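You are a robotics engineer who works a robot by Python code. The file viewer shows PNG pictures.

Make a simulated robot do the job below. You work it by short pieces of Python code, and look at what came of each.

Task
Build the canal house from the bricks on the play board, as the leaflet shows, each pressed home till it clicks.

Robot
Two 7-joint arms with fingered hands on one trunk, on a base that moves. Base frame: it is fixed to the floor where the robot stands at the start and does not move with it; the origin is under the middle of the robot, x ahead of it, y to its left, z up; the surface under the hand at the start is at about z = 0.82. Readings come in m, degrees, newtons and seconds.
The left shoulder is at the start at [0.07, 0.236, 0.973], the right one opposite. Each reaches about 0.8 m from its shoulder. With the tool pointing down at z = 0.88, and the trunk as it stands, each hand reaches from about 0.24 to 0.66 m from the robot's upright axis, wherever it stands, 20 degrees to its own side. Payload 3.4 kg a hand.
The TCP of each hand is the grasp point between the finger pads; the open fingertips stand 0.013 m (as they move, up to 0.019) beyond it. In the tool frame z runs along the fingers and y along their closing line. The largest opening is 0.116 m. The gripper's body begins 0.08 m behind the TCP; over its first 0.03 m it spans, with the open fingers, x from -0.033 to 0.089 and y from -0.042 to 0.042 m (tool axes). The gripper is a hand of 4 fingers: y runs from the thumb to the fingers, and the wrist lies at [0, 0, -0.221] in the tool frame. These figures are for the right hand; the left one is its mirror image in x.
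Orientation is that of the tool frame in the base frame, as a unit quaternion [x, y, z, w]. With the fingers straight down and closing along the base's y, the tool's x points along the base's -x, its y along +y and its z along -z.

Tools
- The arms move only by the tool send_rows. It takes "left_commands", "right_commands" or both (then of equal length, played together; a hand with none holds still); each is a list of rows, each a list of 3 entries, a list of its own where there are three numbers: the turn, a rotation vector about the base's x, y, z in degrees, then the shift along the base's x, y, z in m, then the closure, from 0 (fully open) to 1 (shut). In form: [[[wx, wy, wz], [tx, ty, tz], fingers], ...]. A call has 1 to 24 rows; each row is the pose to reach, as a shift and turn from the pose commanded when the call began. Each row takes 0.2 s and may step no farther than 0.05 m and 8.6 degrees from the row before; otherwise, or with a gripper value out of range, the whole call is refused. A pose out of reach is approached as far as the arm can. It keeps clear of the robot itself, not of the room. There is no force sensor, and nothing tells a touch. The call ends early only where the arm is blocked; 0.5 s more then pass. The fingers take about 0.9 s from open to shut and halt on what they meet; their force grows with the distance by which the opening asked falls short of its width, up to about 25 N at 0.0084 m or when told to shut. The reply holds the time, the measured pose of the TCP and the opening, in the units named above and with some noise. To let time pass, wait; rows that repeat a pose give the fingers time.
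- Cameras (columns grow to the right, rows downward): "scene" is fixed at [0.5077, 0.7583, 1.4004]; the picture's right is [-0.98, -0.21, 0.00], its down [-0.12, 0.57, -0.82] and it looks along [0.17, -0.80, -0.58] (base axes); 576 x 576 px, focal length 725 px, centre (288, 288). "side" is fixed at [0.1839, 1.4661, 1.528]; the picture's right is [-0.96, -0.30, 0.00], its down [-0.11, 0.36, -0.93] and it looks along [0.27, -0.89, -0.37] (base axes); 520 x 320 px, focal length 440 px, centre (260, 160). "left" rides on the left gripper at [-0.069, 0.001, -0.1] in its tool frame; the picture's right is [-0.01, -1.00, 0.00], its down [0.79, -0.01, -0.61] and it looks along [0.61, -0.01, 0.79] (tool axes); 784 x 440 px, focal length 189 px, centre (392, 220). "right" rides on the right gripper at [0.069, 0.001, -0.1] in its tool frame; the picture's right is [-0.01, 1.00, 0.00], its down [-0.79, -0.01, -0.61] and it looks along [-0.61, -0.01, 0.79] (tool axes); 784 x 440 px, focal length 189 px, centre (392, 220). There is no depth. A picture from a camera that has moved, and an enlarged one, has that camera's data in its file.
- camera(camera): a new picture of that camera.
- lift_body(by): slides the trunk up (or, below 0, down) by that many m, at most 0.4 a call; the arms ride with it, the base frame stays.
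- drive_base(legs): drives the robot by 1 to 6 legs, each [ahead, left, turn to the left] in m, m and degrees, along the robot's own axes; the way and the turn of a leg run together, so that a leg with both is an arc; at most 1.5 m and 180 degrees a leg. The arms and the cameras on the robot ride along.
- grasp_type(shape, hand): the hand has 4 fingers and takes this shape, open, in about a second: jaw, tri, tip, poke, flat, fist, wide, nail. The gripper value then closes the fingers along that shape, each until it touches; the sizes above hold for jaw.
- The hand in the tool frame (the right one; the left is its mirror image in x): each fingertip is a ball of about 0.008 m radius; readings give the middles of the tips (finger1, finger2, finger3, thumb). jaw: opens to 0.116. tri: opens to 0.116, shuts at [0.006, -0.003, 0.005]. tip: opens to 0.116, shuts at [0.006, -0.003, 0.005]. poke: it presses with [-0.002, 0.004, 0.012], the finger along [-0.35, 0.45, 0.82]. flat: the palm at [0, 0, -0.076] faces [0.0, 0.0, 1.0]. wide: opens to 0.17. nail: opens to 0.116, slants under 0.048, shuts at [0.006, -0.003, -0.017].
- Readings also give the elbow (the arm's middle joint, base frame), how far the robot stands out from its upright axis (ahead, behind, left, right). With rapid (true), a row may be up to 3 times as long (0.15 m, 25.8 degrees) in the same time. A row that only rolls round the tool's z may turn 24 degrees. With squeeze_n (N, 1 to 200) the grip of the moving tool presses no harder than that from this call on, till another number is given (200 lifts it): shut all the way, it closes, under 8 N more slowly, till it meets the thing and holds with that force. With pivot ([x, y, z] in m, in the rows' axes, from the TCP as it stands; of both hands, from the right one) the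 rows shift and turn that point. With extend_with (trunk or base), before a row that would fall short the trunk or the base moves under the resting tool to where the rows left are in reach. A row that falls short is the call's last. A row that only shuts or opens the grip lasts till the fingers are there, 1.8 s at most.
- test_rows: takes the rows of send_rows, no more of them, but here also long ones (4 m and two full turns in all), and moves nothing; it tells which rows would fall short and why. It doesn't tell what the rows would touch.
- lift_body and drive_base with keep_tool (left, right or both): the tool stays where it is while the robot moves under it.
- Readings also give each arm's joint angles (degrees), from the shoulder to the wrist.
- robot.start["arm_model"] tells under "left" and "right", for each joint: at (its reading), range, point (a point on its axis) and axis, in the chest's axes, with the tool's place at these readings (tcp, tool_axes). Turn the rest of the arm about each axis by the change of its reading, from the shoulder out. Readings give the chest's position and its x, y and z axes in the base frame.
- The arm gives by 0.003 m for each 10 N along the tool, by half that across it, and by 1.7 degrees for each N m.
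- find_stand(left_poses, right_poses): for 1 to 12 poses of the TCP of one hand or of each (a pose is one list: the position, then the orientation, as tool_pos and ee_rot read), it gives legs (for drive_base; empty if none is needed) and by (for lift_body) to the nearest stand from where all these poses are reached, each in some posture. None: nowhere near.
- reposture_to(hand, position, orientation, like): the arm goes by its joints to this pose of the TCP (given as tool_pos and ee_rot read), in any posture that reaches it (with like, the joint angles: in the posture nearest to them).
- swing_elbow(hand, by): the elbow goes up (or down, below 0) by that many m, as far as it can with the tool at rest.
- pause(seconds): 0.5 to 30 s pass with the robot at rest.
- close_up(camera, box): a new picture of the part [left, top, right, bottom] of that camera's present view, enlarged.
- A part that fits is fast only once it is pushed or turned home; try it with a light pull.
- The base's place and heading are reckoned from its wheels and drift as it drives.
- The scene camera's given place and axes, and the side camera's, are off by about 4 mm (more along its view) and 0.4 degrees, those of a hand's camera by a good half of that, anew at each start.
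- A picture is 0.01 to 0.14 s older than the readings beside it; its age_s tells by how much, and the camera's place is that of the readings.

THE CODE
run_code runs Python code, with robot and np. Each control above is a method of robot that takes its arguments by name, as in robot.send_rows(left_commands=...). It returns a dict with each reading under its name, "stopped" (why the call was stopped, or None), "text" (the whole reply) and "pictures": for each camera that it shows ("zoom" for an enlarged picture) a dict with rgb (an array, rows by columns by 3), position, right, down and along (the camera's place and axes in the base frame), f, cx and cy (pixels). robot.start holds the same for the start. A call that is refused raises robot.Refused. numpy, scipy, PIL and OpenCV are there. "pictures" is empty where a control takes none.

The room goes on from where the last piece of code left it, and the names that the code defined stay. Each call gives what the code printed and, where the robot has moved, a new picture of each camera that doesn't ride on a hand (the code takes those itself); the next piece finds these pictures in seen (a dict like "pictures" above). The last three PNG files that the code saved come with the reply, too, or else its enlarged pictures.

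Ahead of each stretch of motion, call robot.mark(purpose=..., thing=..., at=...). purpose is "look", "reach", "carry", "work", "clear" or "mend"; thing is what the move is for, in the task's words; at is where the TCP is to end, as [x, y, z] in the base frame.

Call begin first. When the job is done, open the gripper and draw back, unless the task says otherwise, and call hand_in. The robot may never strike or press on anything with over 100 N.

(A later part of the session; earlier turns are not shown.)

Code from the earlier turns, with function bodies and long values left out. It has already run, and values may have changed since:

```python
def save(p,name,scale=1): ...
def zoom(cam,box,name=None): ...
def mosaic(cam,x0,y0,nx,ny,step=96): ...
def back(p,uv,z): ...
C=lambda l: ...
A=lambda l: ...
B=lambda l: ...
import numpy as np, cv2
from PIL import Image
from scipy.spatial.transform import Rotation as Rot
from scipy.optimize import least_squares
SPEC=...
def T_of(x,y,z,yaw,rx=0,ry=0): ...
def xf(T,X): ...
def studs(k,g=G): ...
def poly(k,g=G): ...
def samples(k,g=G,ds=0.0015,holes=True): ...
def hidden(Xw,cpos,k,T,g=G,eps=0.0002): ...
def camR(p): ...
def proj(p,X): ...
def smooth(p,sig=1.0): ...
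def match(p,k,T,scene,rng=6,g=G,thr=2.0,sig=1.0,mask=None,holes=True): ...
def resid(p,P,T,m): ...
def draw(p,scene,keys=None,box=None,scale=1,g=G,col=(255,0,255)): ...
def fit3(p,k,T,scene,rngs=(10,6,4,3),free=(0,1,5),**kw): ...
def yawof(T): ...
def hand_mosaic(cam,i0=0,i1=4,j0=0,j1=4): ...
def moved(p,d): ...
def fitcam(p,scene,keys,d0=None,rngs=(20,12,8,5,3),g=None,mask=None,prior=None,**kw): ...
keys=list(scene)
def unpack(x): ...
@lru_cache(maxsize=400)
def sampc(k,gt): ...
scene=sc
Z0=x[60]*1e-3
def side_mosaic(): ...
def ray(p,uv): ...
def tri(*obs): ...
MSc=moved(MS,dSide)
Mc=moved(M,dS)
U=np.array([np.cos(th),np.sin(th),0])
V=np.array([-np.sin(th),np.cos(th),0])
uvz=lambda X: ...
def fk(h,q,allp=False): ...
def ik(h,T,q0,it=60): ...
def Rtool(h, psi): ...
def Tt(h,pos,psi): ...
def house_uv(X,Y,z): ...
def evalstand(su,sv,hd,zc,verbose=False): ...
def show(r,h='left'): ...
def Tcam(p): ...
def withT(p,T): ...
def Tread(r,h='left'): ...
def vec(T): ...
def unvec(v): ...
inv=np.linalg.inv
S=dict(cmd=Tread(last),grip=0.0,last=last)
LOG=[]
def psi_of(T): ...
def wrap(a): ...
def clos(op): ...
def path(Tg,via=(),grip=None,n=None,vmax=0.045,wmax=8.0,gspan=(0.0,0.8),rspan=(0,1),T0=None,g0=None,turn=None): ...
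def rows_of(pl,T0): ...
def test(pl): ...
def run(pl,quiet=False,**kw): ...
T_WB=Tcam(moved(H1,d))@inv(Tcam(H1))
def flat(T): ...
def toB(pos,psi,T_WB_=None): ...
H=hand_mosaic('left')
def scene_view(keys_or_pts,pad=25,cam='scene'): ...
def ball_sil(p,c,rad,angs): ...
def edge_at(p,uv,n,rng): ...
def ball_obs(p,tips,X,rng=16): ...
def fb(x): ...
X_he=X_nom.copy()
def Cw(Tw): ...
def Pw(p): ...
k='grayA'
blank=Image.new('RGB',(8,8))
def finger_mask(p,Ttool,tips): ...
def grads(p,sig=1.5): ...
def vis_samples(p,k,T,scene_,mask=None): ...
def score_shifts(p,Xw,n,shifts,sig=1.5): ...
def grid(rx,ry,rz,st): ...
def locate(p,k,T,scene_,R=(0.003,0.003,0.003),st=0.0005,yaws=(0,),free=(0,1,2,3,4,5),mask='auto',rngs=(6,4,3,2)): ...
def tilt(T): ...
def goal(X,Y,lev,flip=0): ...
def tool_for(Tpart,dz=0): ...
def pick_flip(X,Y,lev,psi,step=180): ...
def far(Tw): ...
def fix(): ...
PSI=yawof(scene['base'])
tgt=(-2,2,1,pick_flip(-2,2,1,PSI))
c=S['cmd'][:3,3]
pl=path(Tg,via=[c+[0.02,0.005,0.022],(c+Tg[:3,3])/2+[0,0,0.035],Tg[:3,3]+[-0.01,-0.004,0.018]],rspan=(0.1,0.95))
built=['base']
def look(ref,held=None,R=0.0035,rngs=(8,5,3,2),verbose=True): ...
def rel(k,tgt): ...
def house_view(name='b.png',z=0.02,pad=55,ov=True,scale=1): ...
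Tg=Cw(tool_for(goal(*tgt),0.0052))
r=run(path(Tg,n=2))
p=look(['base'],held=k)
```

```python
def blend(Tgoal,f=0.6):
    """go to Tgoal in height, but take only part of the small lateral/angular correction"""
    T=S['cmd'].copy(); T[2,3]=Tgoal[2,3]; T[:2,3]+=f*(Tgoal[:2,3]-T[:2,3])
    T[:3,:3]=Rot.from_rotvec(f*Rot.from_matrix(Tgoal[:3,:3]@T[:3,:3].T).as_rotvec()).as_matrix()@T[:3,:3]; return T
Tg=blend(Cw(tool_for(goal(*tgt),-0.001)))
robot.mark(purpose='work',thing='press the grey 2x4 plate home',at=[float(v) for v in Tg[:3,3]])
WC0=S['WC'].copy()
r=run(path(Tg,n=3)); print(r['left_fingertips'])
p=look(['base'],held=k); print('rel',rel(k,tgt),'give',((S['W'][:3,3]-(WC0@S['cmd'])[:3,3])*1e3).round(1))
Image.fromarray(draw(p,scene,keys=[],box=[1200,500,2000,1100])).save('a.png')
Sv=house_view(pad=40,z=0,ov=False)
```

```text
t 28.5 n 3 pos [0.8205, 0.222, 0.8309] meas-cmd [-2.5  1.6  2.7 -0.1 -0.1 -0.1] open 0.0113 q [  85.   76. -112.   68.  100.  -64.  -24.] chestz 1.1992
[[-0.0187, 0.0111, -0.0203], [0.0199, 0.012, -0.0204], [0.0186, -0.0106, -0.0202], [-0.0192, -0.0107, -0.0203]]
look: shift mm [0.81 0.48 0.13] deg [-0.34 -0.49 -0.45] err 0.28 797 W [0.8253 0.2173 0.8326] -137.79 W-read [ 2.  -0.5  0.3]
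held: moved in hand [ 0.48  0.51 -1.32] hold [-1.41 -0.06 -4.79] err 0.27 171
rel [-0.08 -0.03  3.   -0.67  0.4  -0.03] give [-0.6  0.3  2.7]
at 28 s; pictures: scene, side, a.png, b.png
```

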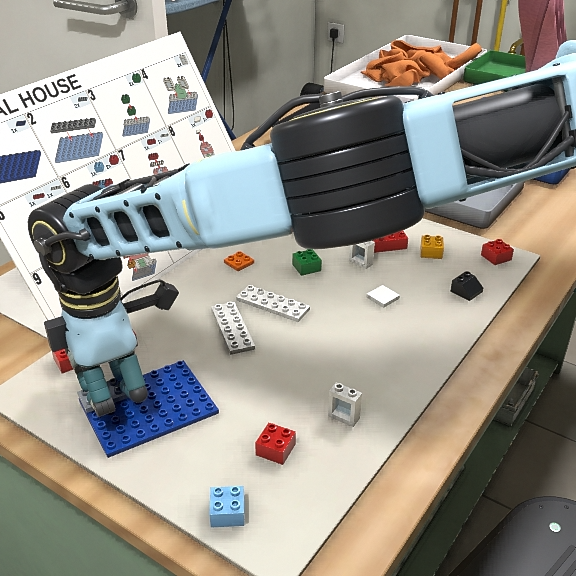

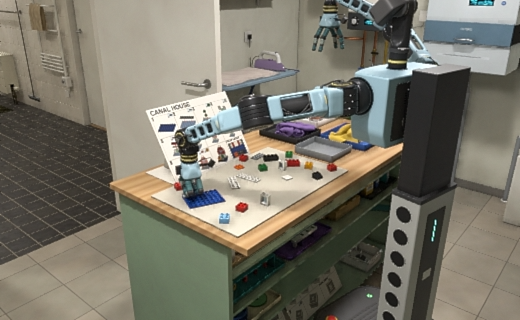

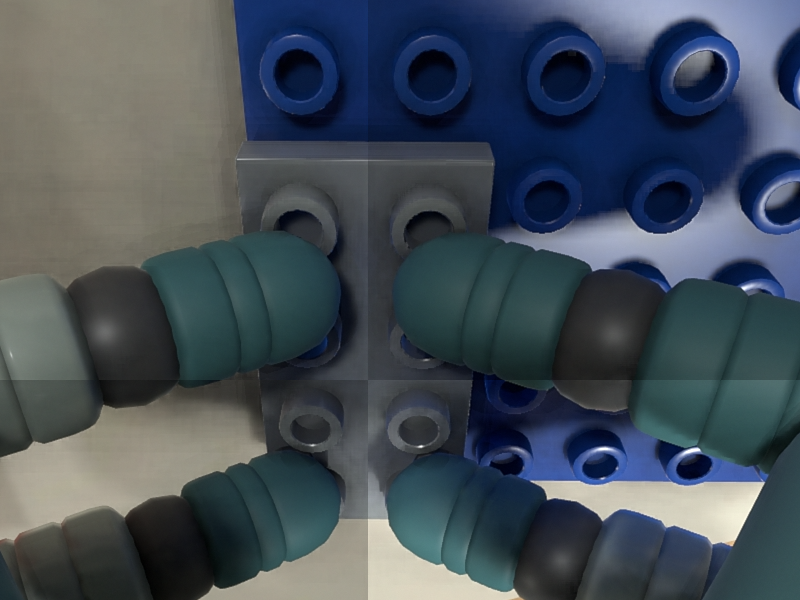

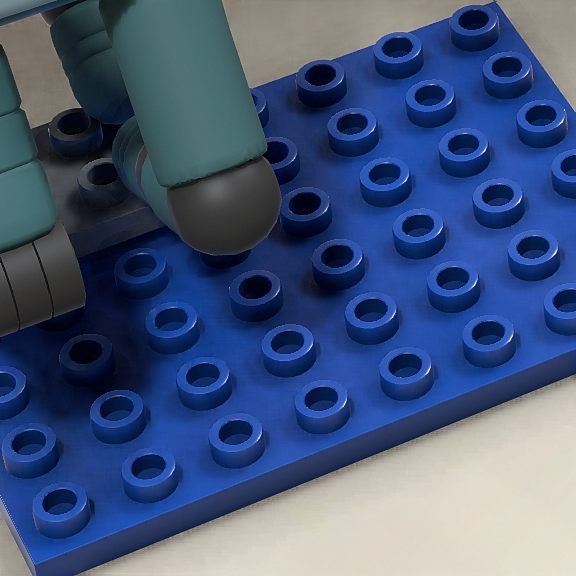

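```python
def status(k,tgt,WC0,ref=None):
    p=look(ref or built,held=k,verbose=False)
    print('rel',rel(k,tgt),'give',((S['W'][:3,3]-(WC0@S['cmd'])[:3,3])*1e3).round(1),'hold',(S['hold'][:3,3]*1e3).round(1),'tips',S['last']['left_fingertips'])
    return p
Tg=S['cmd'].copy(); Tg[2,3]-=0.005
r=run(path(Tg,n=3))
p=status(k,tgt,WC0)
Image.fromarray(draw(p,scene,keys=[k],box=[1200,500,2000,1100])).save('a.png')
```

```text
t 29.5 n 3 pos [0.8209, 0.2212, 0.8303] meas-cmd [-2.1  0.8  7.1  0.  -0.4 -0.2] open 0.008 q [  85.   75. -112.   67.  101.  -64.  -24.] chestz 1.1986
rel [-0.15 -0.01  2.6   0.25  0.47 -0.08] give [-0.  -0.5  5.8] hold [-1.2 -1.  -6.2] tips [[-0.0186, 0.0095, -0.0212], [0.0196, 0.0082, -0.021], [0.0192, -0.0087, -0.021], [-0.0186, -0.0086, -0.0206]]
at 30 s; pictures: scene, side, a.png
```

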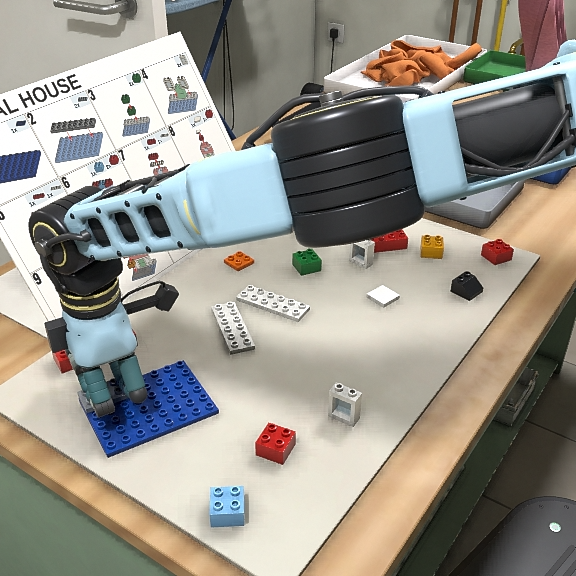

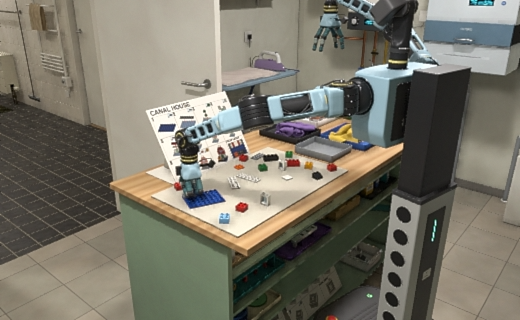

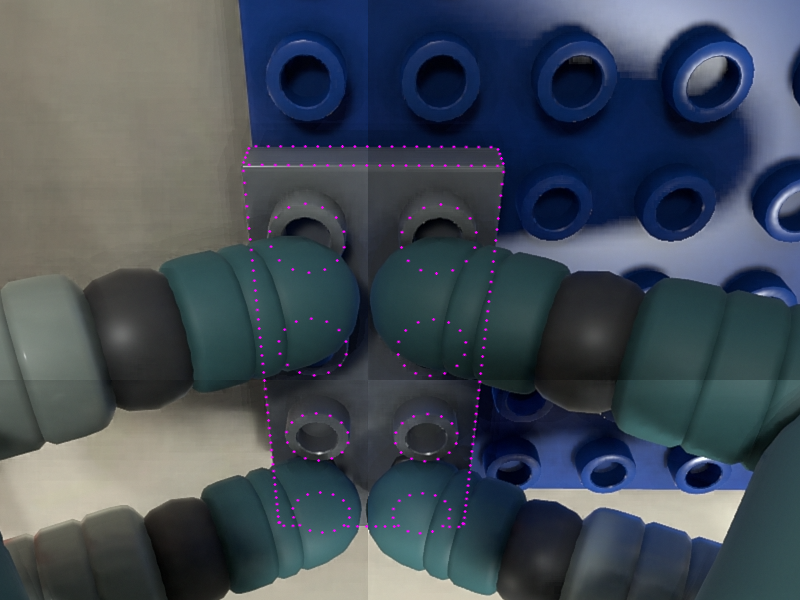

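```python
Tg=S['cmd'].copy(); Tg[2,3]-=0.005
r=run(path(Tg,n=3))
p=status(k,tgt,WC0)
Image.fromarray(draw(p,scene,keys=[k],box=[1200,500,2000,1100])).save('a.png')
```

```text
t 30.7 n 3 pos [0.8232, 0.2191, 0.8268] meas-cmd [ 0.2 -1.3  8.6  0.  -0.4 -0.2] open 0.0061 q [  84.   75. -112.   66.  101.  -63.  -25.] chestz 1.1996
rel [-0.11 -0.05  0.02 -0.44  0.33 -0.18] give [ 1.7 -2.7  7.5] hold [-1.  -3.8 -7.1] tips [[-0.0191, 0.0075, -0.0218], [0.0195, 0.0081, -0.0219], [0.0185, -0.0065, -0.0218], [-0.0189, -0.0065, -0.0212]]
at 31 s; pictures: scene, side, a.png
```

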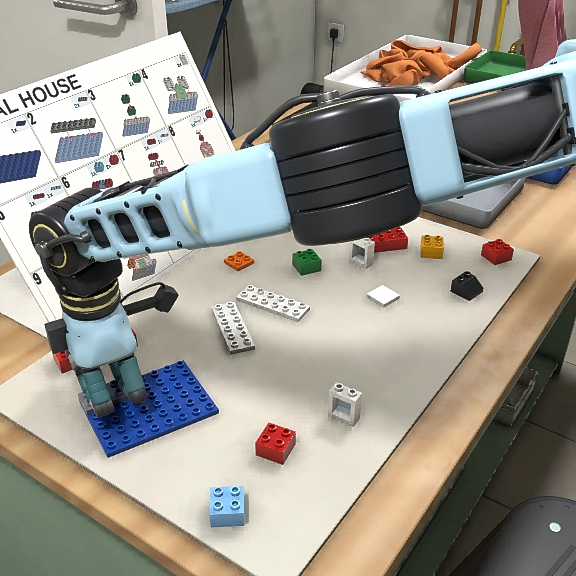

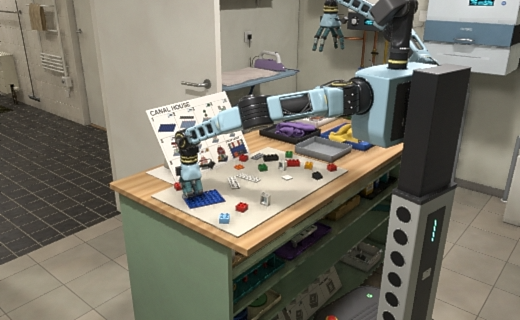

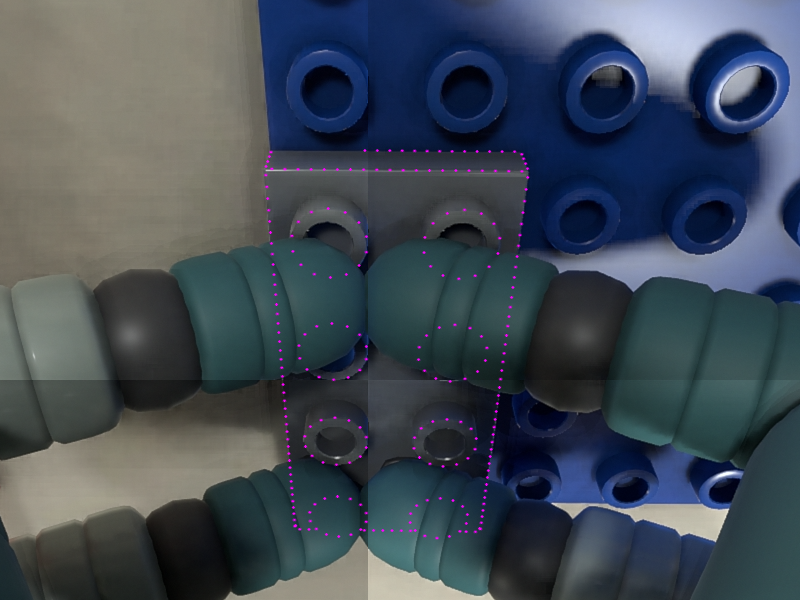

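```python
scene[k]=goal(*tgt); built.append(k); PLACED={k:tgt}; S['WC']=WC0
# leaflet plane from its corners
tr=tri((MSc,(901,366)),(Mc,(1082,190)))[0]
bl=back(Mc,(360,2052),Z0)[0]; br=back(Mc,(1574,1250),Z0)[0]
nl=np.cross(br-bl,tr-bl); nl/=np.linalg.norm(nl); nl*=-np.sign(nl@U); print(nl,uvz(nl))
# knuckle in the nail shape (picture taken at opening 0.0416)
for uv in [(850,885)]:
    o,dd=ray(withT(H,X_he),uv); print('knuckle',o+dd*(-0.0295-o[0])/dd[0])
o,dd=ray(withT(H,X_he),(1030,825)); print('jaw knuckle',o+dd*(-0.0295-o[0])/dd[0])
def finger_spheres(tips,n=11):
    out=[]
    for t in tips:
        t=np.array(t,float); sg=np.sign(t[1]) if abs(t[1])>1e-4 else 1
        rt=np.array([np.sign(t[0])*0.019,sg*0.026,-0.085])
        dv=(t-rt)[1:]; D=np.linalg.norm(dv); l1,l2=0.0505,0.0508
        a=(l1*l1-l2*l2+D*D)/(2*D); h=np.sqrt(max(l1*l1-a*a,0)); e=dv/D; nrm=np.array([e[1],-e[0]])*sg
        kn=np.r_[(t[0]+rt[0])/2,rt[1:]+a*e+h*nrm]
        for s in np.linspace(0,1,n):
            out.append(np.r_[t+(kn-t)*s,0.008+0.003*s]); out.append(np.r_[kn+(rt-kn)*s,0.011])
    return np.array(out)
print(finger_spheres([[-0.019,0.0255,-0.0153]])[1],finger_spheres([[-0.019,0.031,0.005]])[1])
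def body_spheres():
    B_=[[x_,y_,z_,0.012] for x_ in(-0.021,0,0.021) for y_ in(-0.03,0,0.03) for z_ in(-0.092,-0.11)]
    B_+=[[0,0,z_,0.036] for z_ in(-0.13,-0.16,-0.19)]+[[0,0,-0.221,0.05],[-0.074,0,-0.107,0.019],[0.04,0,-0.11,0.016]]
    return np.array(B_)
def clearance(Tw,tips,skip=(),top=4):
    Sp=np.vstack([finger_spheres(tips),body_spheres()]); X=xf(Tw,Sp[:,:3]); res=[]
    for q,T in scene.items():
        if q in skip: continue
        nx,ny,h=SPEC[q]; Y=xf(inv(T),X)-[0,0,h*0.0032]
        dd=np.linalg.norm(np.maximum(abs(Y)-[nx*0.008-0.0003,ny*0.008-0.0003,h*0.0032],0),axis=1)-Sp[:,3]
        res.append((round(float(dd.min()*1e3),1),q))
    vv=X@V; dl=(X-bl)@nl; dv=np.maximum(np.maximum(br@V-vv,vv-bl@V),0); dz=np.maximum(X[:,2]-tr[2],0)
    res.append((round(float((np.sqrt(np.maximum(dl,0)**2+dv**2+dz**2)-Sp[:,3]).min()*1e3),1),'leaflet'))
    return sorted(res)[:top]
def tips4(y,z): return [[-0.019,y,z],[0.019,y,z],[0.019,-y,z],[-0.019,-y,z]]
k='grayB'
for off in (-0.008,-0.004,0,0.004,0.008):
    Tw=Tt('left',xf(scene[k],np.array([[off,0,-0.005]]))[0],yawof(scene[k]))
    print(off,clearance(Tw,tips4(0.0255,-0.0153),skip=[k]))
for k2 in ['whiteA','whiteB','orange','tile']:
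    Tw=Tt('left',scene[k2][:3,3]+[0,0,-0.005],yawof(scene[k2])); print(k2,clearance(Tw,tips4(0.0255,-0.0153),skip=[k2]))
```

```text
[-0.7814  0.3303  0.5294] [-0.8483  0.0091  0.5294]
knuckle [-0.0295  0.0581 -0.0517]
jaw knuckle [-0.0295  0.0487 -0.0427]
[-0.019   0.0625 -0.0501  0.011 ] [-0.019   0.0516 -0.0415  0.011 ]
-0.008 [(-1.7, 'black4'), (2.2, 'leaflet'), (12.1, 'redB'), (57.2, 'greenA')]
-0.004 [(-2.2, 'black4'), (1.9, 'leaflet'), (16.1, 'redB'), (55.4, 'greenB')]
0 [(-4.2, 'black4'), (1.8, 'leaflet'), (20.0, 'redB'), (52.5, 'greenB')]
0.004 [(-6.7, 'black4'), (2.8, 'leaflet'), (24.0, 'redB'), (49.8, 'greenB')]
0.008 [(-7.4, 'black4'), (4.1, 'leaflet'), (27.9, 'redB'), (47.2, 'greenB')]
whiteA [(11.3, 'whiteB'), (34.7, 'base'), (53.3, 'red6'), (78.4, 'grayA')]
whiteB [(7.1, 'whiteA'), (24.4, 'greenA'), (56.2, 'orange'), (77.8, 'winB')]
orange [(17.7, 'leaflet'), (19.3, 'whiteB'), (20.2, 'redB'), (26.8, 'greenA')]
tile [(5.9, 'winB'), (36.5, 'greenA'), (48.8, 'red4'), (53.3, 'slope')]
at 31 s; pictures: none, as the robot has not moved
```

```python
for yy in (0.026,0.028):
  for off in (-0.004,-0.002,0,0.004):
    Tw=Tt('left',xf(scene[k],np.array([[off,0,0.017]]))[0],yawof(scene[k]))
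    print(yy,off,clearance(Tw,tips4(yy,0.005),skip=[k]))
```

```text
0.026 -0.004 [(2.8, 'black4'), (16.2, 'redB'), (18.2, 'leaflet'), (68.4, 'greenB')]
0.026 -0.002 [(1.6, 'black4'), (18.1, 'redB'), (18.3, 'leaflet'), (67.2, 'greenB')]
0.026 0 [(0.1, 'black4'), (18.5, 'leaflet'), (20.1, 'redB'), (66.0, 'greenB')]
0.026 0.004 [(-2.7, 'black4'), (19.3, 'leaflet'), (24.0, 'redB'), (63.8, 'greenB')]
0.028 -0.004 [(1.8, 'black4'), (16.5, 'redB'), (16.6, 'leaflet'), (67.9, 'greenB')]
0.028 -0.002 [(0.4, 'black4'), (16.6, 'leaflet'), (18.5, 'redB'), (66.7, 'greenB')]
0.028 0 [(-1.0, 'black4'), (16.8, 'leaflet'), (20.5, 'redB'), (65.5, 'greenB')]
0.028 0.004 [(-3.8, 'black4'), (17.6, 'leaflet'), (24.4, 'redB'), (63.2, 'greenB')]
at 31 s; pictures: none, as the robot has not moved
```

```python
def up(dz,dxy=(0,0)):
    T=S['cmd'].copy(); T[:3,3]+=[dxy[0],dxy[1],dz]; return T
def shape(name):
    r=robot.grasp_type(shape=name,hand='left'); S['last']=r; S['grip']=0.0; print(name,r['time'],r['stopped'],r['left_fingertips'])
Tg=up(0.075,(-0.012,-0.025))
robot.mark(purpose='clear',thing='grey 2x4 plate',at=[float(v) for v in Tg[:3,3]])
r=run(path(Tg,via=[S['cmd'][:3,3]+[0,0,0.03]],grip=clos(0.06),gspan=(0.45,1.0),vmax=0.03),squeeze_n=10)
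shape('tri')
def scene_check(ks,z=None):
    pts=np.array([xf(scene['base'],np.array([[x_,y_,0]]))[0] for x_ in(-0.064,0.064) for y_ in(-0.048,0.048)]+[scene[q][:3,3]+[0,0,SPEC[q][2]*0.0064] for q in built])
    Sv=scene_view(pts,pad=8); smooth(Sv); grads(Sv)
    Sv['mask']=finger_mask(Sv,T_WB@Tread(S['last']),S['last']['left_fingertips'])
    T,e,n=locate(Sv,'base',scene['base'],scene,R=(0.008,0.008,0),yaws=(0,-1.5,1.5,-3,3),free=(0,1,5))
    print('base moved',vec(inv(scene['base'])@T)[[0,1,5]].round(2),round(e,2),n)
    scene['base']=T
    for q in PLACED: scene[q]=goal(*PLACED[q])
    for q in ks:
        T,e,n=locate(Sv,q,scene[q],scene,R=(0,0,0.004),st=0.00025,free=(2,))
        print(' ',q,'height over seat mm',round((T[2,3]-scene[q][2,3])*1e3,2),'err',round(e,2),n)
    return Sv
Sv=scene_check(['grayA']); Image.fromarray(draw(Sv,scene,keys=[])).save('a.png')
```

```text
t 32.1 n 4 pos [0.8111, 0.1968, 0.8948] meas-cmd [ 0.1  1.4  1.6 -0.  -0.2 -0.1] open 0.0597 q [  92.   81. -107.   78.   94.  -75.  -16.] chestz 1.1982
tri 33.0 None [[-0.0191, 0.0652, 0.0045], [0.019, 0.064, 0.0049], [0.0192, -0.0655, 0.0053], [-0.0193, -0.0645, 0.0056]]
base moved [-0.36 -3.08  0.85] 0.26 1440
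  grayA height over seat mm 0.08 err 0.35 311
at 33 s; pictures: scene, side, a.png
```

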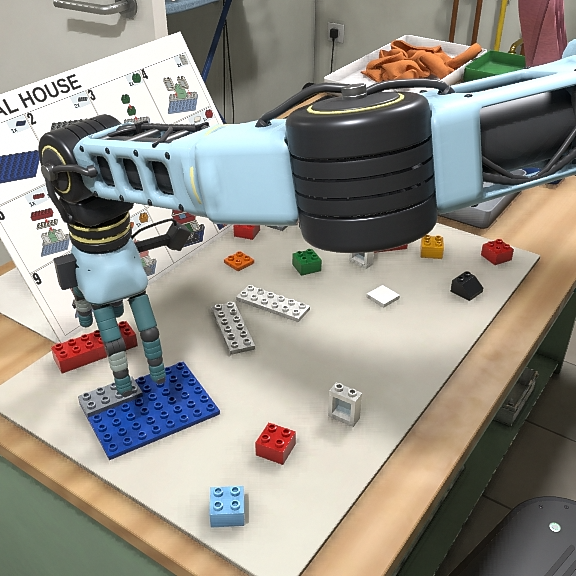

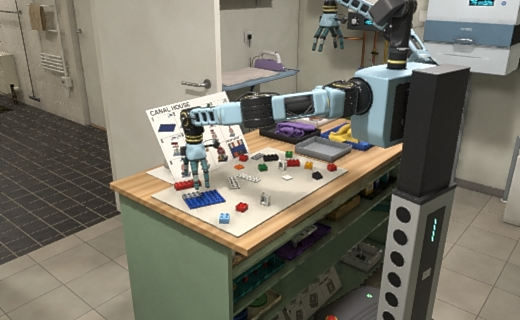

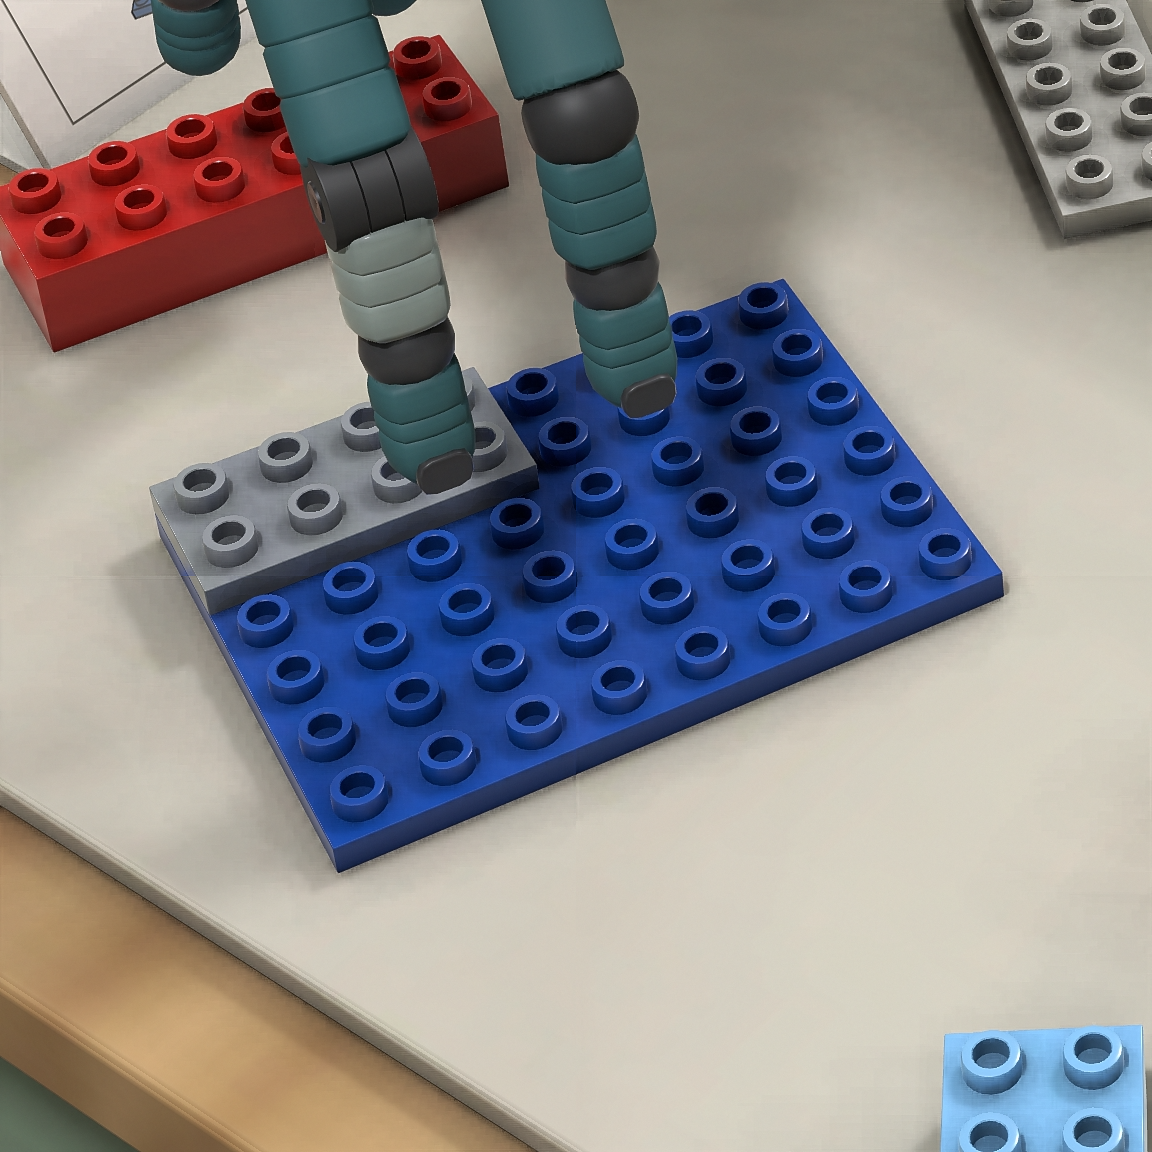

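```python
k='grayB'
def others(k): return [q for q in keys if q!=k and q not in built]
def hover_look(k,name='a.png',Rr=0.004):
    p=look([q for q in keys if q!=k and q not in built] or built)
    T2,e,n=locate(p,k,scene[k],scene,R=(Rr,Rr,0),yaws=(0,-2,2),free=(0,1,5))
    print(k,'moved',vec(inv(scene[k])@T2)[[0,1,5]].round(2),'err',round(e,2),n,'in tool',((inv(S['W'])@T2)[:3,3]*1e3).round(1)); scene[k]=T2
    Image.fromarray(draw(p,scene,box=[800,200,2400,1200],scale=0.6)).save(name); fix(); return p
Tw=Tt('left',xf(scene[k],np.array([[-0.005,0,0.045]]))[0],yawof(scene[k])); Tg=far(Tw)
robot.mark(purpose='reach',thing='second grey 2x4 plate',at=[float(v) for v in Tg[:3,3]-[0,0,0.028]])
c=S['cmd'][:3,3]
pl=path(Tg,via=[(c+Tg[:3,3])/2+[-0.02,0,0.025],Tg[:3,3]+[0,0.02,0.022]],grip=clos(0.039),gspan=(0,0.6)); print(len(pl),test(pl))
print(min(clearance(S['WC']@T,tips4(0.008+0.058*(1-g),0.005),top=1) for T,g in pl))
r=run(pl); print(r['left_fingertips'])
p=hover_look(k)
```

```text
13 every row is in reach
left fingertips at the last pose, as now bent (base frame): [[0.781, -0.252, 0.867], [0.792, -0.216, 0.867], [0.667, -0.179, 0.867], [0.656, -0.215, 0.867]]
[(17.8, 'black4')]
t 36.9 n 13 pos [0.7252, -0.2152, 0.872] meas-cmd [-1.1  1.3  0.8  0.1 -0.1 -0.2] open 0.0388 q [  85.   20. -102.   56.   94.  -76.   53.] chestz 1.1986
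[[-0.0188, 0.0271, 0.0049], [0.0192, 0.0268, 0.0037], [0.019, -0.0278, 0.0044], [-0.0182, -0.0277, 0.0049]]
look: shift mm [ 0.84  0.21 -0.06] deg [-0.19 -0.37 -0.51] err 0.34 1997 W [ 0.7263 -0.2189  0.873 ] -107.39 W-read [ 2.1 -0.3 -0.2]
grayB moved [0.09 0.   0.05] err 0.34 368 in tool [-6.2 -1.9 45. ]
at 37 s; pictures: scene, side, a.png
```

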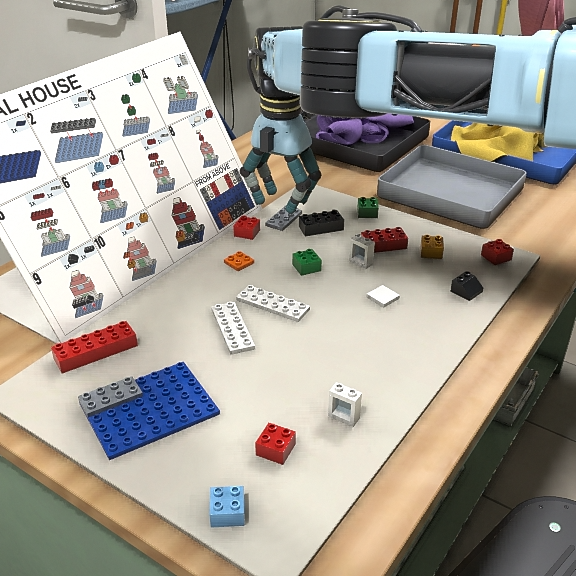

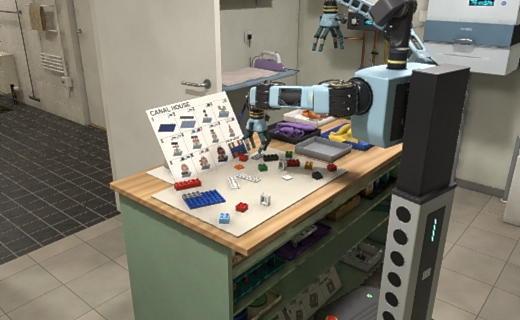

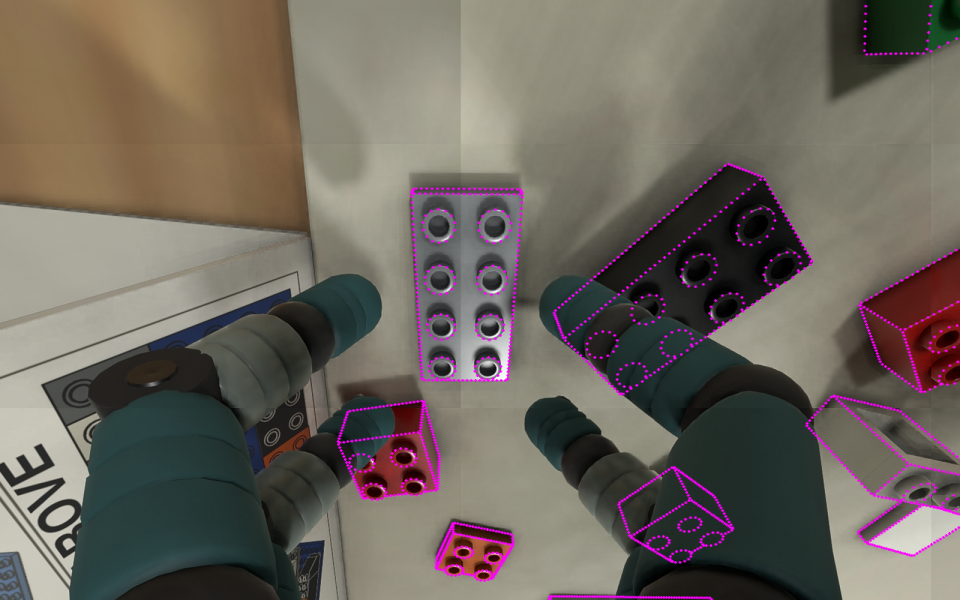

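```python
for off in (-0.003,-0.004,-0.005,-0.006):
    Tw=Tt('left',xf(scene[k],np.array([[off,0.001,0.017]]))[0],yawof(scene[k])); print(off,clearance(Tw,r['left_fingertips'],skip=[k],top=2))
Tw=Tt('left',xf(scene[k],np.array([[-0.0045,0.001,0.017]]))[0],yawof(scene[k])); Tg=Cw(Tw)
WC0=S['WC'].copy()
r=run(path(Tg,n=3))
p=look(others(k)+[k]); print(((inv(S['W'])@scene[k])[:3,3]*1e3).round(1))
r=run([(Tg,1.0)],squeeze_n=7); print(r['left_fingertips'])
S['hold']=inv(S['W'])@scene[k]; S['hold'][1,3]=0
p=look(others(k),held=k); print(scene[k][:3,3])
Image.fromarray(draw(p,scene,box=[1100,400,2100,1100])).save('a.png')
```

```text
-0.003 [(1.8, 'black4'), (16.5, 'leaflet')]
-0.004 [(2.5, 'black4'), (16.3, 'redB')]
-0.005 [(3.2, 'black4'), (15.4, 'redB')]
-0.006 [(3.9, 'black4'), (14.4, 'redB')]
t 37.9 n 3 pos [0.722, -0.2164, 0.8444] meas-cmd [-2.9  1.4  1.2  0.1 -0.2  0. ] open 0.0388 q [  82.   18. -102.   53.   92.  -73.   52.] chestz 1.1986
look: shift mm [ 3.77 -0.2  -0.56] deg [ 0.08 -0.06  0.19] err 0.38 1878 W [ 0.7247 -0.2198  0.8451] -106.88 W-read [ 3.7 -0.  -0.5]
[-4.8 -0.6 17.1]
t 39.3 n 1 pos [0.7224, -0.2162, 0.8482] meas-cmd [-2.5  1.6  5.   0.1 -0.2  0. ] open 0.0115 q [  82.   18. -102.   53.   92.  -74.   52.] chestz 1.199
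[[-0.0189, 0.014, 0.0047], [0.0189, 0.0142, 0.0037], [0.0188, -0.0125, 0.0051], [-0.0187, -0.0129, 0.0034]]
look: shift mm [ 2.12 -0.77 -0.75] deg [-0.03 -0.17  0.  ] err 0.38 1491 W [ 0.7239 -0.2204  0.8486] -106.88 W-read [ 2.4 -0.8 -0.7]
held: moved in hand [0.86 1.88 3.41] hold [-3.95  1.88 20.51] err 0.32 217
[ 0.7246 -0.2247  0.8281]
at 39 s; pictures: scene, side, a.png
```

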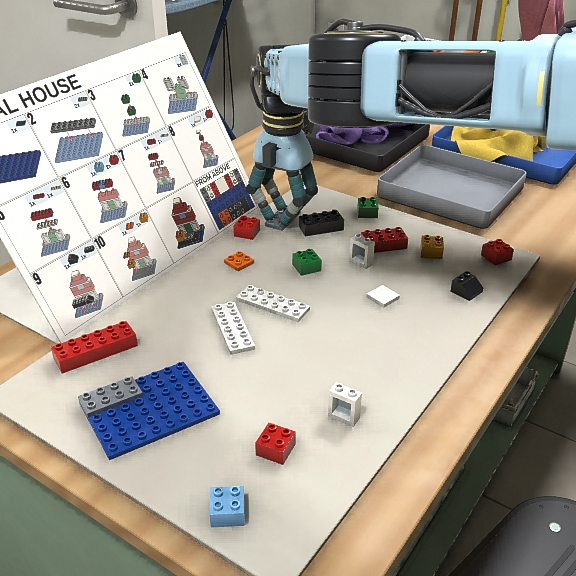

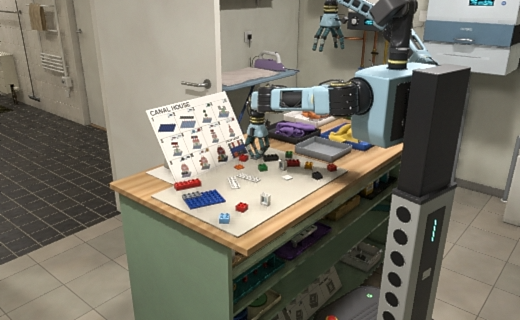

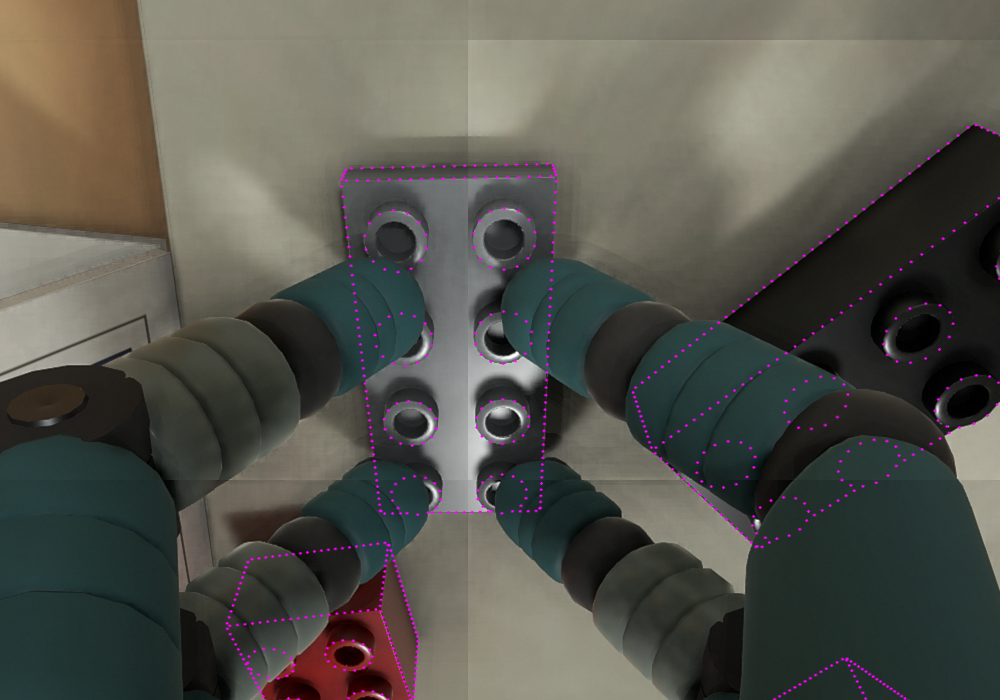

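```python
def knuckle(t):
    t=np.array(t,float); sg=np.sign(t[1]) if abs(t[1])>1e-4 else 1
    rt=np.array([np.sign(t[0])*0.019,sg*0.022,-0.078]); dv=(t-rt)[1:]; D=np.linalg.norm(dv); l1=0.045; l2=np.interp(t[2],[-0.015,0.005],[0.0495,0.0515])
    l2=max(l2,D-l1+0.001)
    a=(l1*l1-l2*l2+D*D)/(2*D); h=np.sqrt(max(l1*l1-a*a,0)); e=dv/D; nrm=np.array([e[1],-e[0]])*sg
    return np.r_[(t[0]+rt[0])/2,rt[1:]+a*e+h*nrm],rt
def finger_spheres(tips,n=11):
    out=[]
    for t in tips:
        t=np.array(t,float); kn,rt=knuckle(t)
        for s in np.linspace(0,1,n):
            out.append(np.r_[t+(kn-t)*s,0.008+0.003*s**0.7]); out.append(np.r_[kn+(rt-kn)*s,0.011])
    return np.array(out)
print(knuckle([-0.019,0.0255,-0.0153])[0],knuckle([-0.019,0.031,0.005])[0])
Tp=flat(scene[k]); Tp[2,3]=Z0
for sl in (0,0.04,0.05,0.06):
    Tw=Tt('left',xf(Tp,np.array([[sl,0,-0.005]]))[0],yawof(Tp)); print(sl,uvz(Tw[:3,3]),clearance(Tw,tips4(0.0255,-0.0153),skip=[k]))
dv=Tp[:3,0]*0.055
Tg=up(0,dv[:2])
robot.mark(purpose='mend',thing='slide the second grey 2x4 plate clear of the black brick',at=[float(v) for v in Tg[:3,3]])
r=run(path(Tg,n=5)); print(r['left_fingertips'])
p=look(others(k),held=k); print(scene[k][:3,3],yawof(scene[k]))
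Image.fromarray(draw(p,scene,box=[900,300,2300,1200],scale=0.7)).save('a.png')
```

```text
[-0.019   0.0587 -0.052 ] [-0.019   0.0501 -0.0428]
0 [0.7557 0.067  0.823 ] [(-3.7, 'black4'), (3.8, 'leaflet'), (19.3, 'redB'), (55.9, 'greenB')]
0.04 [0.7607 0.0274 0.823 ] [(3.8, 'leaflet'), (7.1, 'black4'), (38.7, 'greenB'), (58.9, 'redB')]
0.05 [0.7619 0.0174 0.823 ] [(7.3, 'leaflet'), (12.9, 'black4'), (35.2, 'greenB'), (68.8, 'redB')]
0.06 [0.7632 0.0075 0.823 ] [(14.5, 'leaflet'), (18.6, 'black4'), (32.2, 'greenB'), (78.7, 'redB')]
t 40.9 n 5 pos [0.7066, -0.2683, 0.8474] meas-cmd [-4.   2.6  4.2  0.4 -0.3 -0.1] open 0.0 q [  80.    3. -100.   33.   93.  -76.   48.] chestz 1.1994
[[-0.0191, 0.007, 0.0063], [0.0191, 0.0063, 0.0036], [0.0182, -0.008, 0.0048], [-0.0186, -0.0059, 0.0047]]
look: shift mm [ 2.73 -1.79 -0.6 ] deg [0.32 0.08 0.05] err 0.39 1408 W [ 0.7077 -0.2728  0.8482] -106.83 W-read [ 2.5 -1.2 -0.3]
held: moved in hand [-1.12  3.29 -3.06] hold [-5.07  5.17 17.45] err 0.19 42
[ 0.7113 -0.279   0.8307] -105.12475634048144
at 41 s; pictures: scene, side, a.png
```

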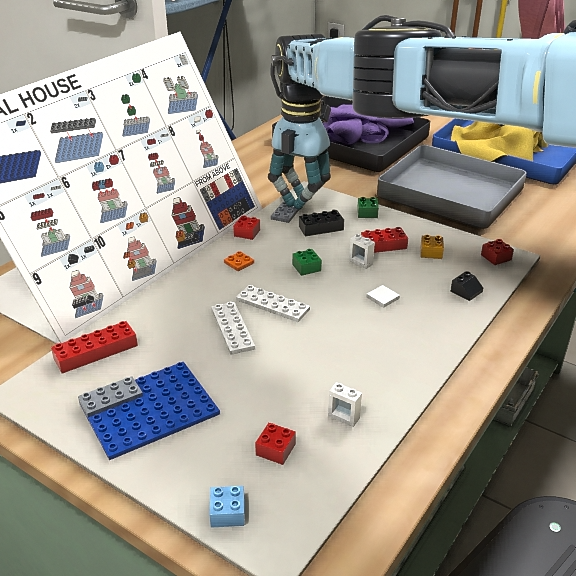

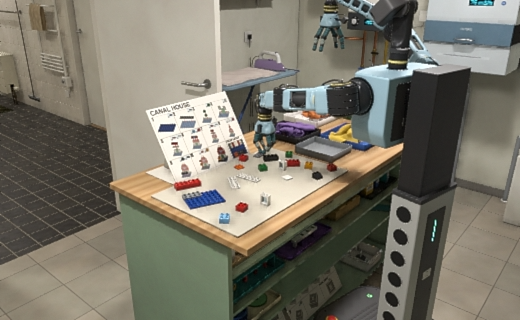

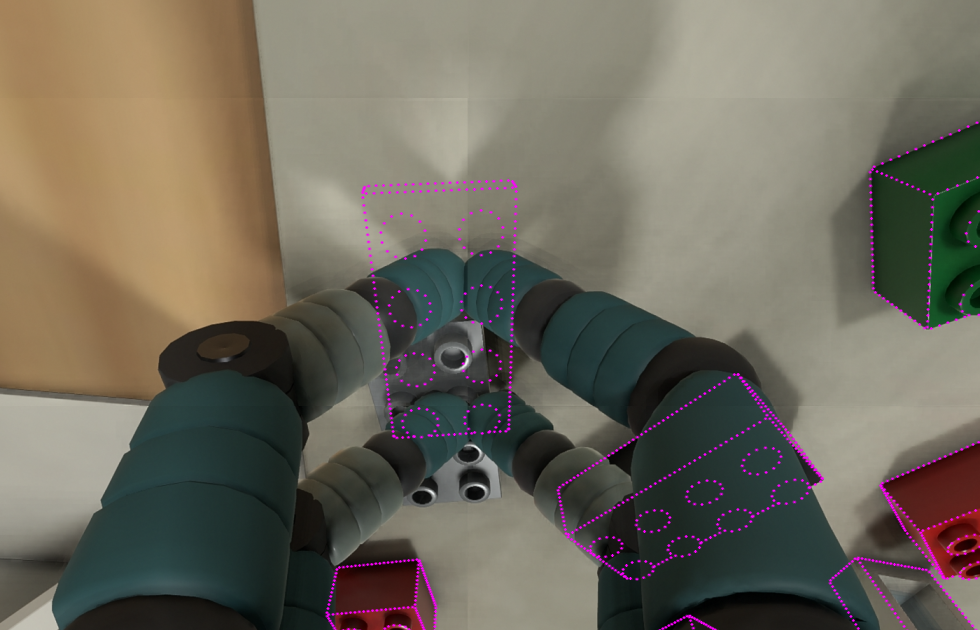

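```python
S['WC']=WC0
Tg=up(0.06,(-0.005,0.025))
robot.mark(purpose='mend',thing='second grey 2x4 plate',at=[float(v) for v in Tg[:3,3]])
print(clearance(S['WC']@Tg,tips4(0.066,0.005),skip=[k]))
r=run(path(Tg,via=[S['cmd'][:3,3]+[0,0,0.025]],grip=clos(0.08),gspan=(0.45,1.0),vmax=0.03),squeeze_n=10)
shape('nail')
p=look(others(k))
T1=Tp.copy(); T1[:3,3]+=Tp[:3,0]*0.022
T2,e,n=locate(p,k,T1,scene,R=(0.012,0.012,0),yaws=np.arange(0,16,2),free=(0,1,5)); scene[k]=T2; print(uvz(T2[:3,3]),yawof(T2),e,n); fix()
Image.fromarray(draw(p,scene,box=[900,100,2300,1000],scale=0.7)).save('a.png')
for off in (-0.004,0,0.004,0.008,0.012):
  for oy in (0,0.001):
    Tw=Tt('left',xf(T2,np.array([[off,oy,-0.005]]))[0],yawof(T2)); print(off,oy,clearance(Tw,tips4(0.0255,-0.0153),skip=[k],top=2))
```

```text
[(25.0, 'leaflet'), (44.7, 'black4'), (52.2, 'greenB'), (72.1, 'red4')]
t 42.1 n 3 pos [0.7044, -0.2442, 0.9047] meas-cmd [-1.2  1.7  1.5 -0.1 -0.2  0. ] open 0.0786 q [  88.   16. -102.   56.   95.  -79.   56.] chestz 1.1971
nail 43.0 None [[-0.0195, 0.0654, 0.0059], [0.0185, 0.0647, 0.0051], [0.0191, -0.065, 0.0046], [-0.0192, -0.0648, 0.0054]]
look: shift mm [ 0.37 -0.51  0.77] deg [ 0.09 -0.08  0.17] err 0.33 2801 W [ 0.7055 -0.2483  0.9058] -106.9 W-read [ 1.  -0.4 -0.7]
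[0.7601 0.0603 0.828 ] -106.32826886299883 0.019987532197192674 92
-0.004 0 [(-2.7, 'black4'), (1.4, 'leaflet')]
-0.004 0.001 [(-2.2, 'black4'), (0.6, 'leaflet')]
0 0 [(-5.3, 'black4'), (3.1, 'leaflet')]
0 0.001 [(-4.7, 'black4'), (2.3, 'leaflet')]
0.004 0 [(-7.1, 'black4'), (3.5, 'leaflet')]
0.004 0.001 [(-6.6, 'black4'), (2.6, 'leaflet')]
0.008 0 [(-5.4, 'black4'), (3.1, 'leaflet')]
0.008 0.001 [(-4.8, 'black4'), (2.3, 'leaflet')]
0.012 0 [(-2.9, 'black4'), (2.7, 'leaflet')]
0.012 0.001 [(-2.3, 'black4'), (1.9, 'leaflet')]
at 43 s; pictures: scene, side, a.png
```

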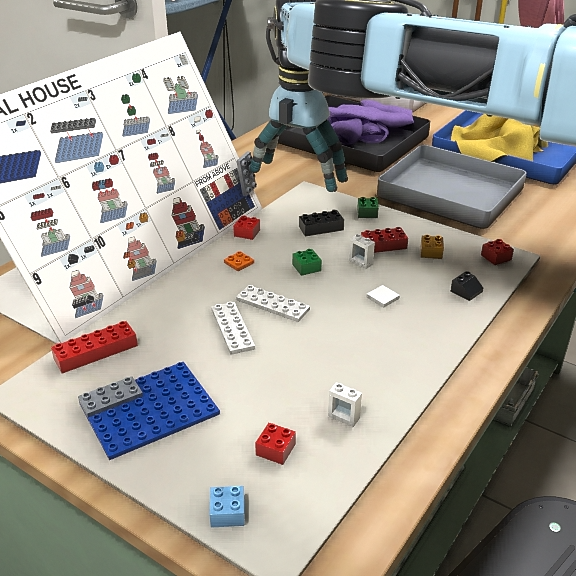

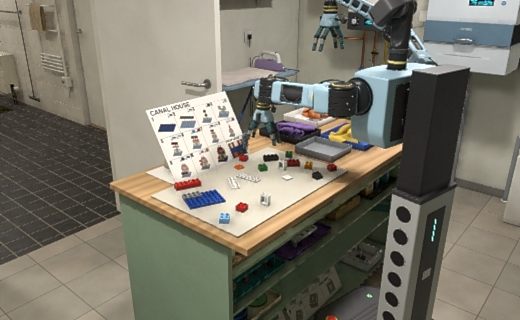

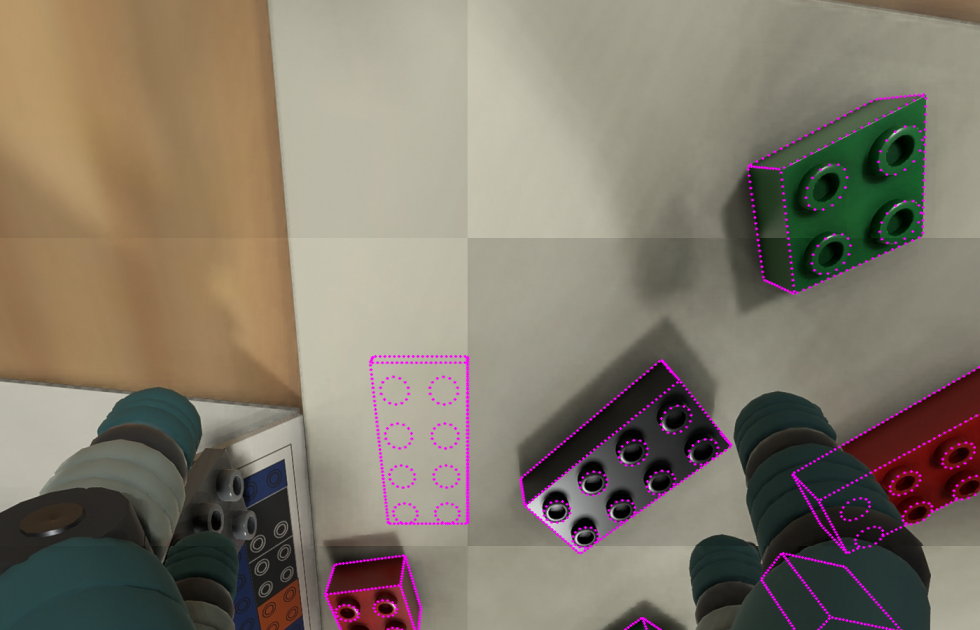

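```python
zoom('scene',[205,125,301,221],'a.png')
zoom('left',[220,140,350,260],'b.png')
uv=proj(MSc,xf(S['W'],np.array([[0.019,0.066,0.005]])))[0]/4
zoom('side',[uv[0]-43,uv[1]-26,uv[0]+43,uv[1]+27],'c.png');
print(S['last']['left_fingertips'])
```

```text
[[-0.0195, 0.0654, 0.0059], [0.0185, 0.0647, 0.0051], [0.0191, -0.065, 0.0046], [-0.0192, -0.0648, 0.0054]]
at 43 s; pictures: a.png, b.png, c.png
```

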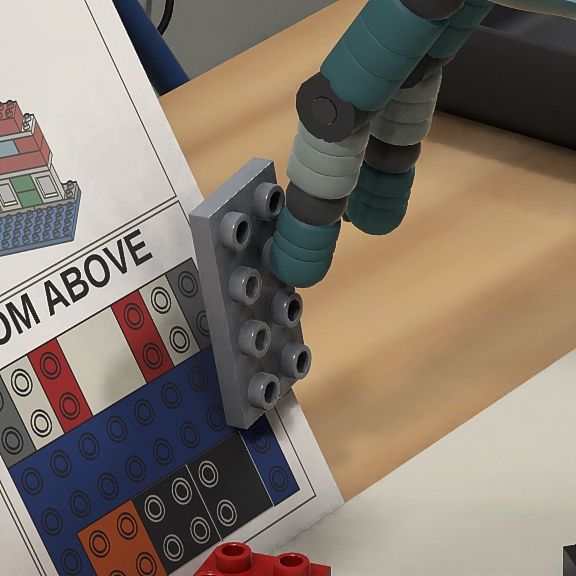

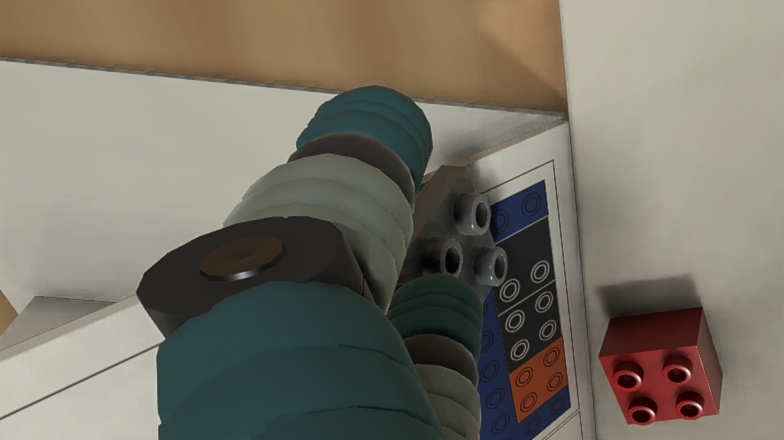

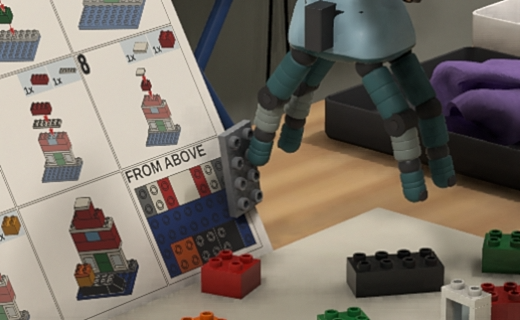

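```python
Sv=withT(mosaic('scene',205,125,1,1),Tcam(Mc))
img=np.array([(238,230),(246,284),(255,338),(265,390),(271,200),(289,307),(298,358)],float)
best=None
for sg in (1,-1):
    obj=np.array([[-0.024,-0.008*sg,0.0106],[-0.008,-0.008*sg,0.0106],[0.008,-0.008*sg,0.0106],[0.024,-0.008*sg,0.0106],[-0.024,0.008*sg,0.0106],[0.008,0.008*sg,0.0106],[0.024,0.008*sg,0.0106],[-0.0317,-0.0157*sg,0],[-0.0317,-0.0157*sg,0.0064],[0.0317,-0.0157*sg,0],[-0.0317,0.0157*sg,0]])
    im2=np.vstack([img,[(189,212),(209,217),(227,423),(251,157)]])
    for sd in range(6):
        v0=np.r_[xf(S['W'],np.array([[0.019,0.075,0.01]]))[0]*1e3,np.degrees(Rot.random(random_state=sd).as_rotvec())]
        s=least_squares(lambda v:(proj(Sv,xf(unvec(v),obj))-im2).ravel(),v0)
        if best is None or s.cost<best[0]: best=(s.cost,unvec(s.x))
print(best[0]); T=best[1]
sub={k:T}
mkS=finger_mask(Sv,S['W'],S['last']['left_fingertips'])
def fit_multi(views,k,T,scene_,rngs=(8,5,3,2)):
    P=samples(k)[0]
    for rng in rngs:
        ms=[match(p,k,T,scene_,rng,mask=mk) for p,mk in views]
        def mk_(d):
            T2=T.copy(); T2[:3,:3]=Rot.from_rotvec(d[3:]*0.03).as_matrix()@T[:3,:3]; T2[:3,3]+=d[:3]*1e-3; return T2
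        s=least_squares(lambda x:np.concatenate([resid(p,P,mk_(x),m) for (p,_),m in zip(views,ms) if len(m[0])]),np.zeros(6),loss='cauchy',f_scale=max(0.5,rng/5))
        T=mk_(s.x)
    return T,np.median(abs(s.fun)),[len(m[0]) for m in ms]
o,dd=Sv['position'],T[:3,3]-Sv['position']; dd/=np.linalg.norm(dd)
Xw,nn=vis_samples(p,k,T,{},p['mask']); sh=np.outer(np.arange(-30,30.1,0.5)*1e-3,dd); sc_=score_shifts(p,Xw,nn,sh); T[:3,3]+=sh[sc_.argmax()]; print(sh[sc_.argmax()])
T,e,n=fit_multi([(Sv,mkS),(p,p['mask'])],k,T,{}); print(e,n)
scene[k]=T
print('ball in plate frame',xf(inv(T)@S['W'],np.array([[0.019,0.065,0.005]]))*1e3)
print('plate in tool',inv(S['W'])@T)
cs=xf(T,np.array([[a,b,c] for a in(-0.0317,0.0317) for b in(-0.0157,0.0157) for c in(0,0.0064)])); print('to leaflet',((cs-bl)@nl*1e3).round(1),'height',((cs[:,2]-Z0)*1e3).round(1),'v',(cs@V).round(3))
Image.fromarray(draw(Sv,scene,keys=[k],scale=1.5)).save('a.png'); Image.fromarray(draw(p,scene,keys=[k],box=[950,700,1450,1100],scale=1.5)).save('b.png')
```

```text
37.62701171689049
[-0.0036  0.0125  0.0064]
0.3761347466167352 [153, 61]
ball in plate frame [[ -1.1507 -17.6676  10.5116]]
plate in tool [[ 0.6184 -0.06   -0.7836  0.0269]
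 [-0.5511  0.6778 -0.4867  0.0815]
 [ 0.5603  0.7328  0.3861  0.0145]
 [ 0.      0.      0.      1.    ]]
to leaflet [23.9 24.8 -6.4 -5.5 38.1 38.9  7.7  8.6] height [92.7 90.2 69.7 67.2 57.2 54.7 34.2 31.7] v [0.054 0.049 0.055 0.049 0.09  0.085 0.09  0.085]
at 43 s; pictures: a.png, b.png
```

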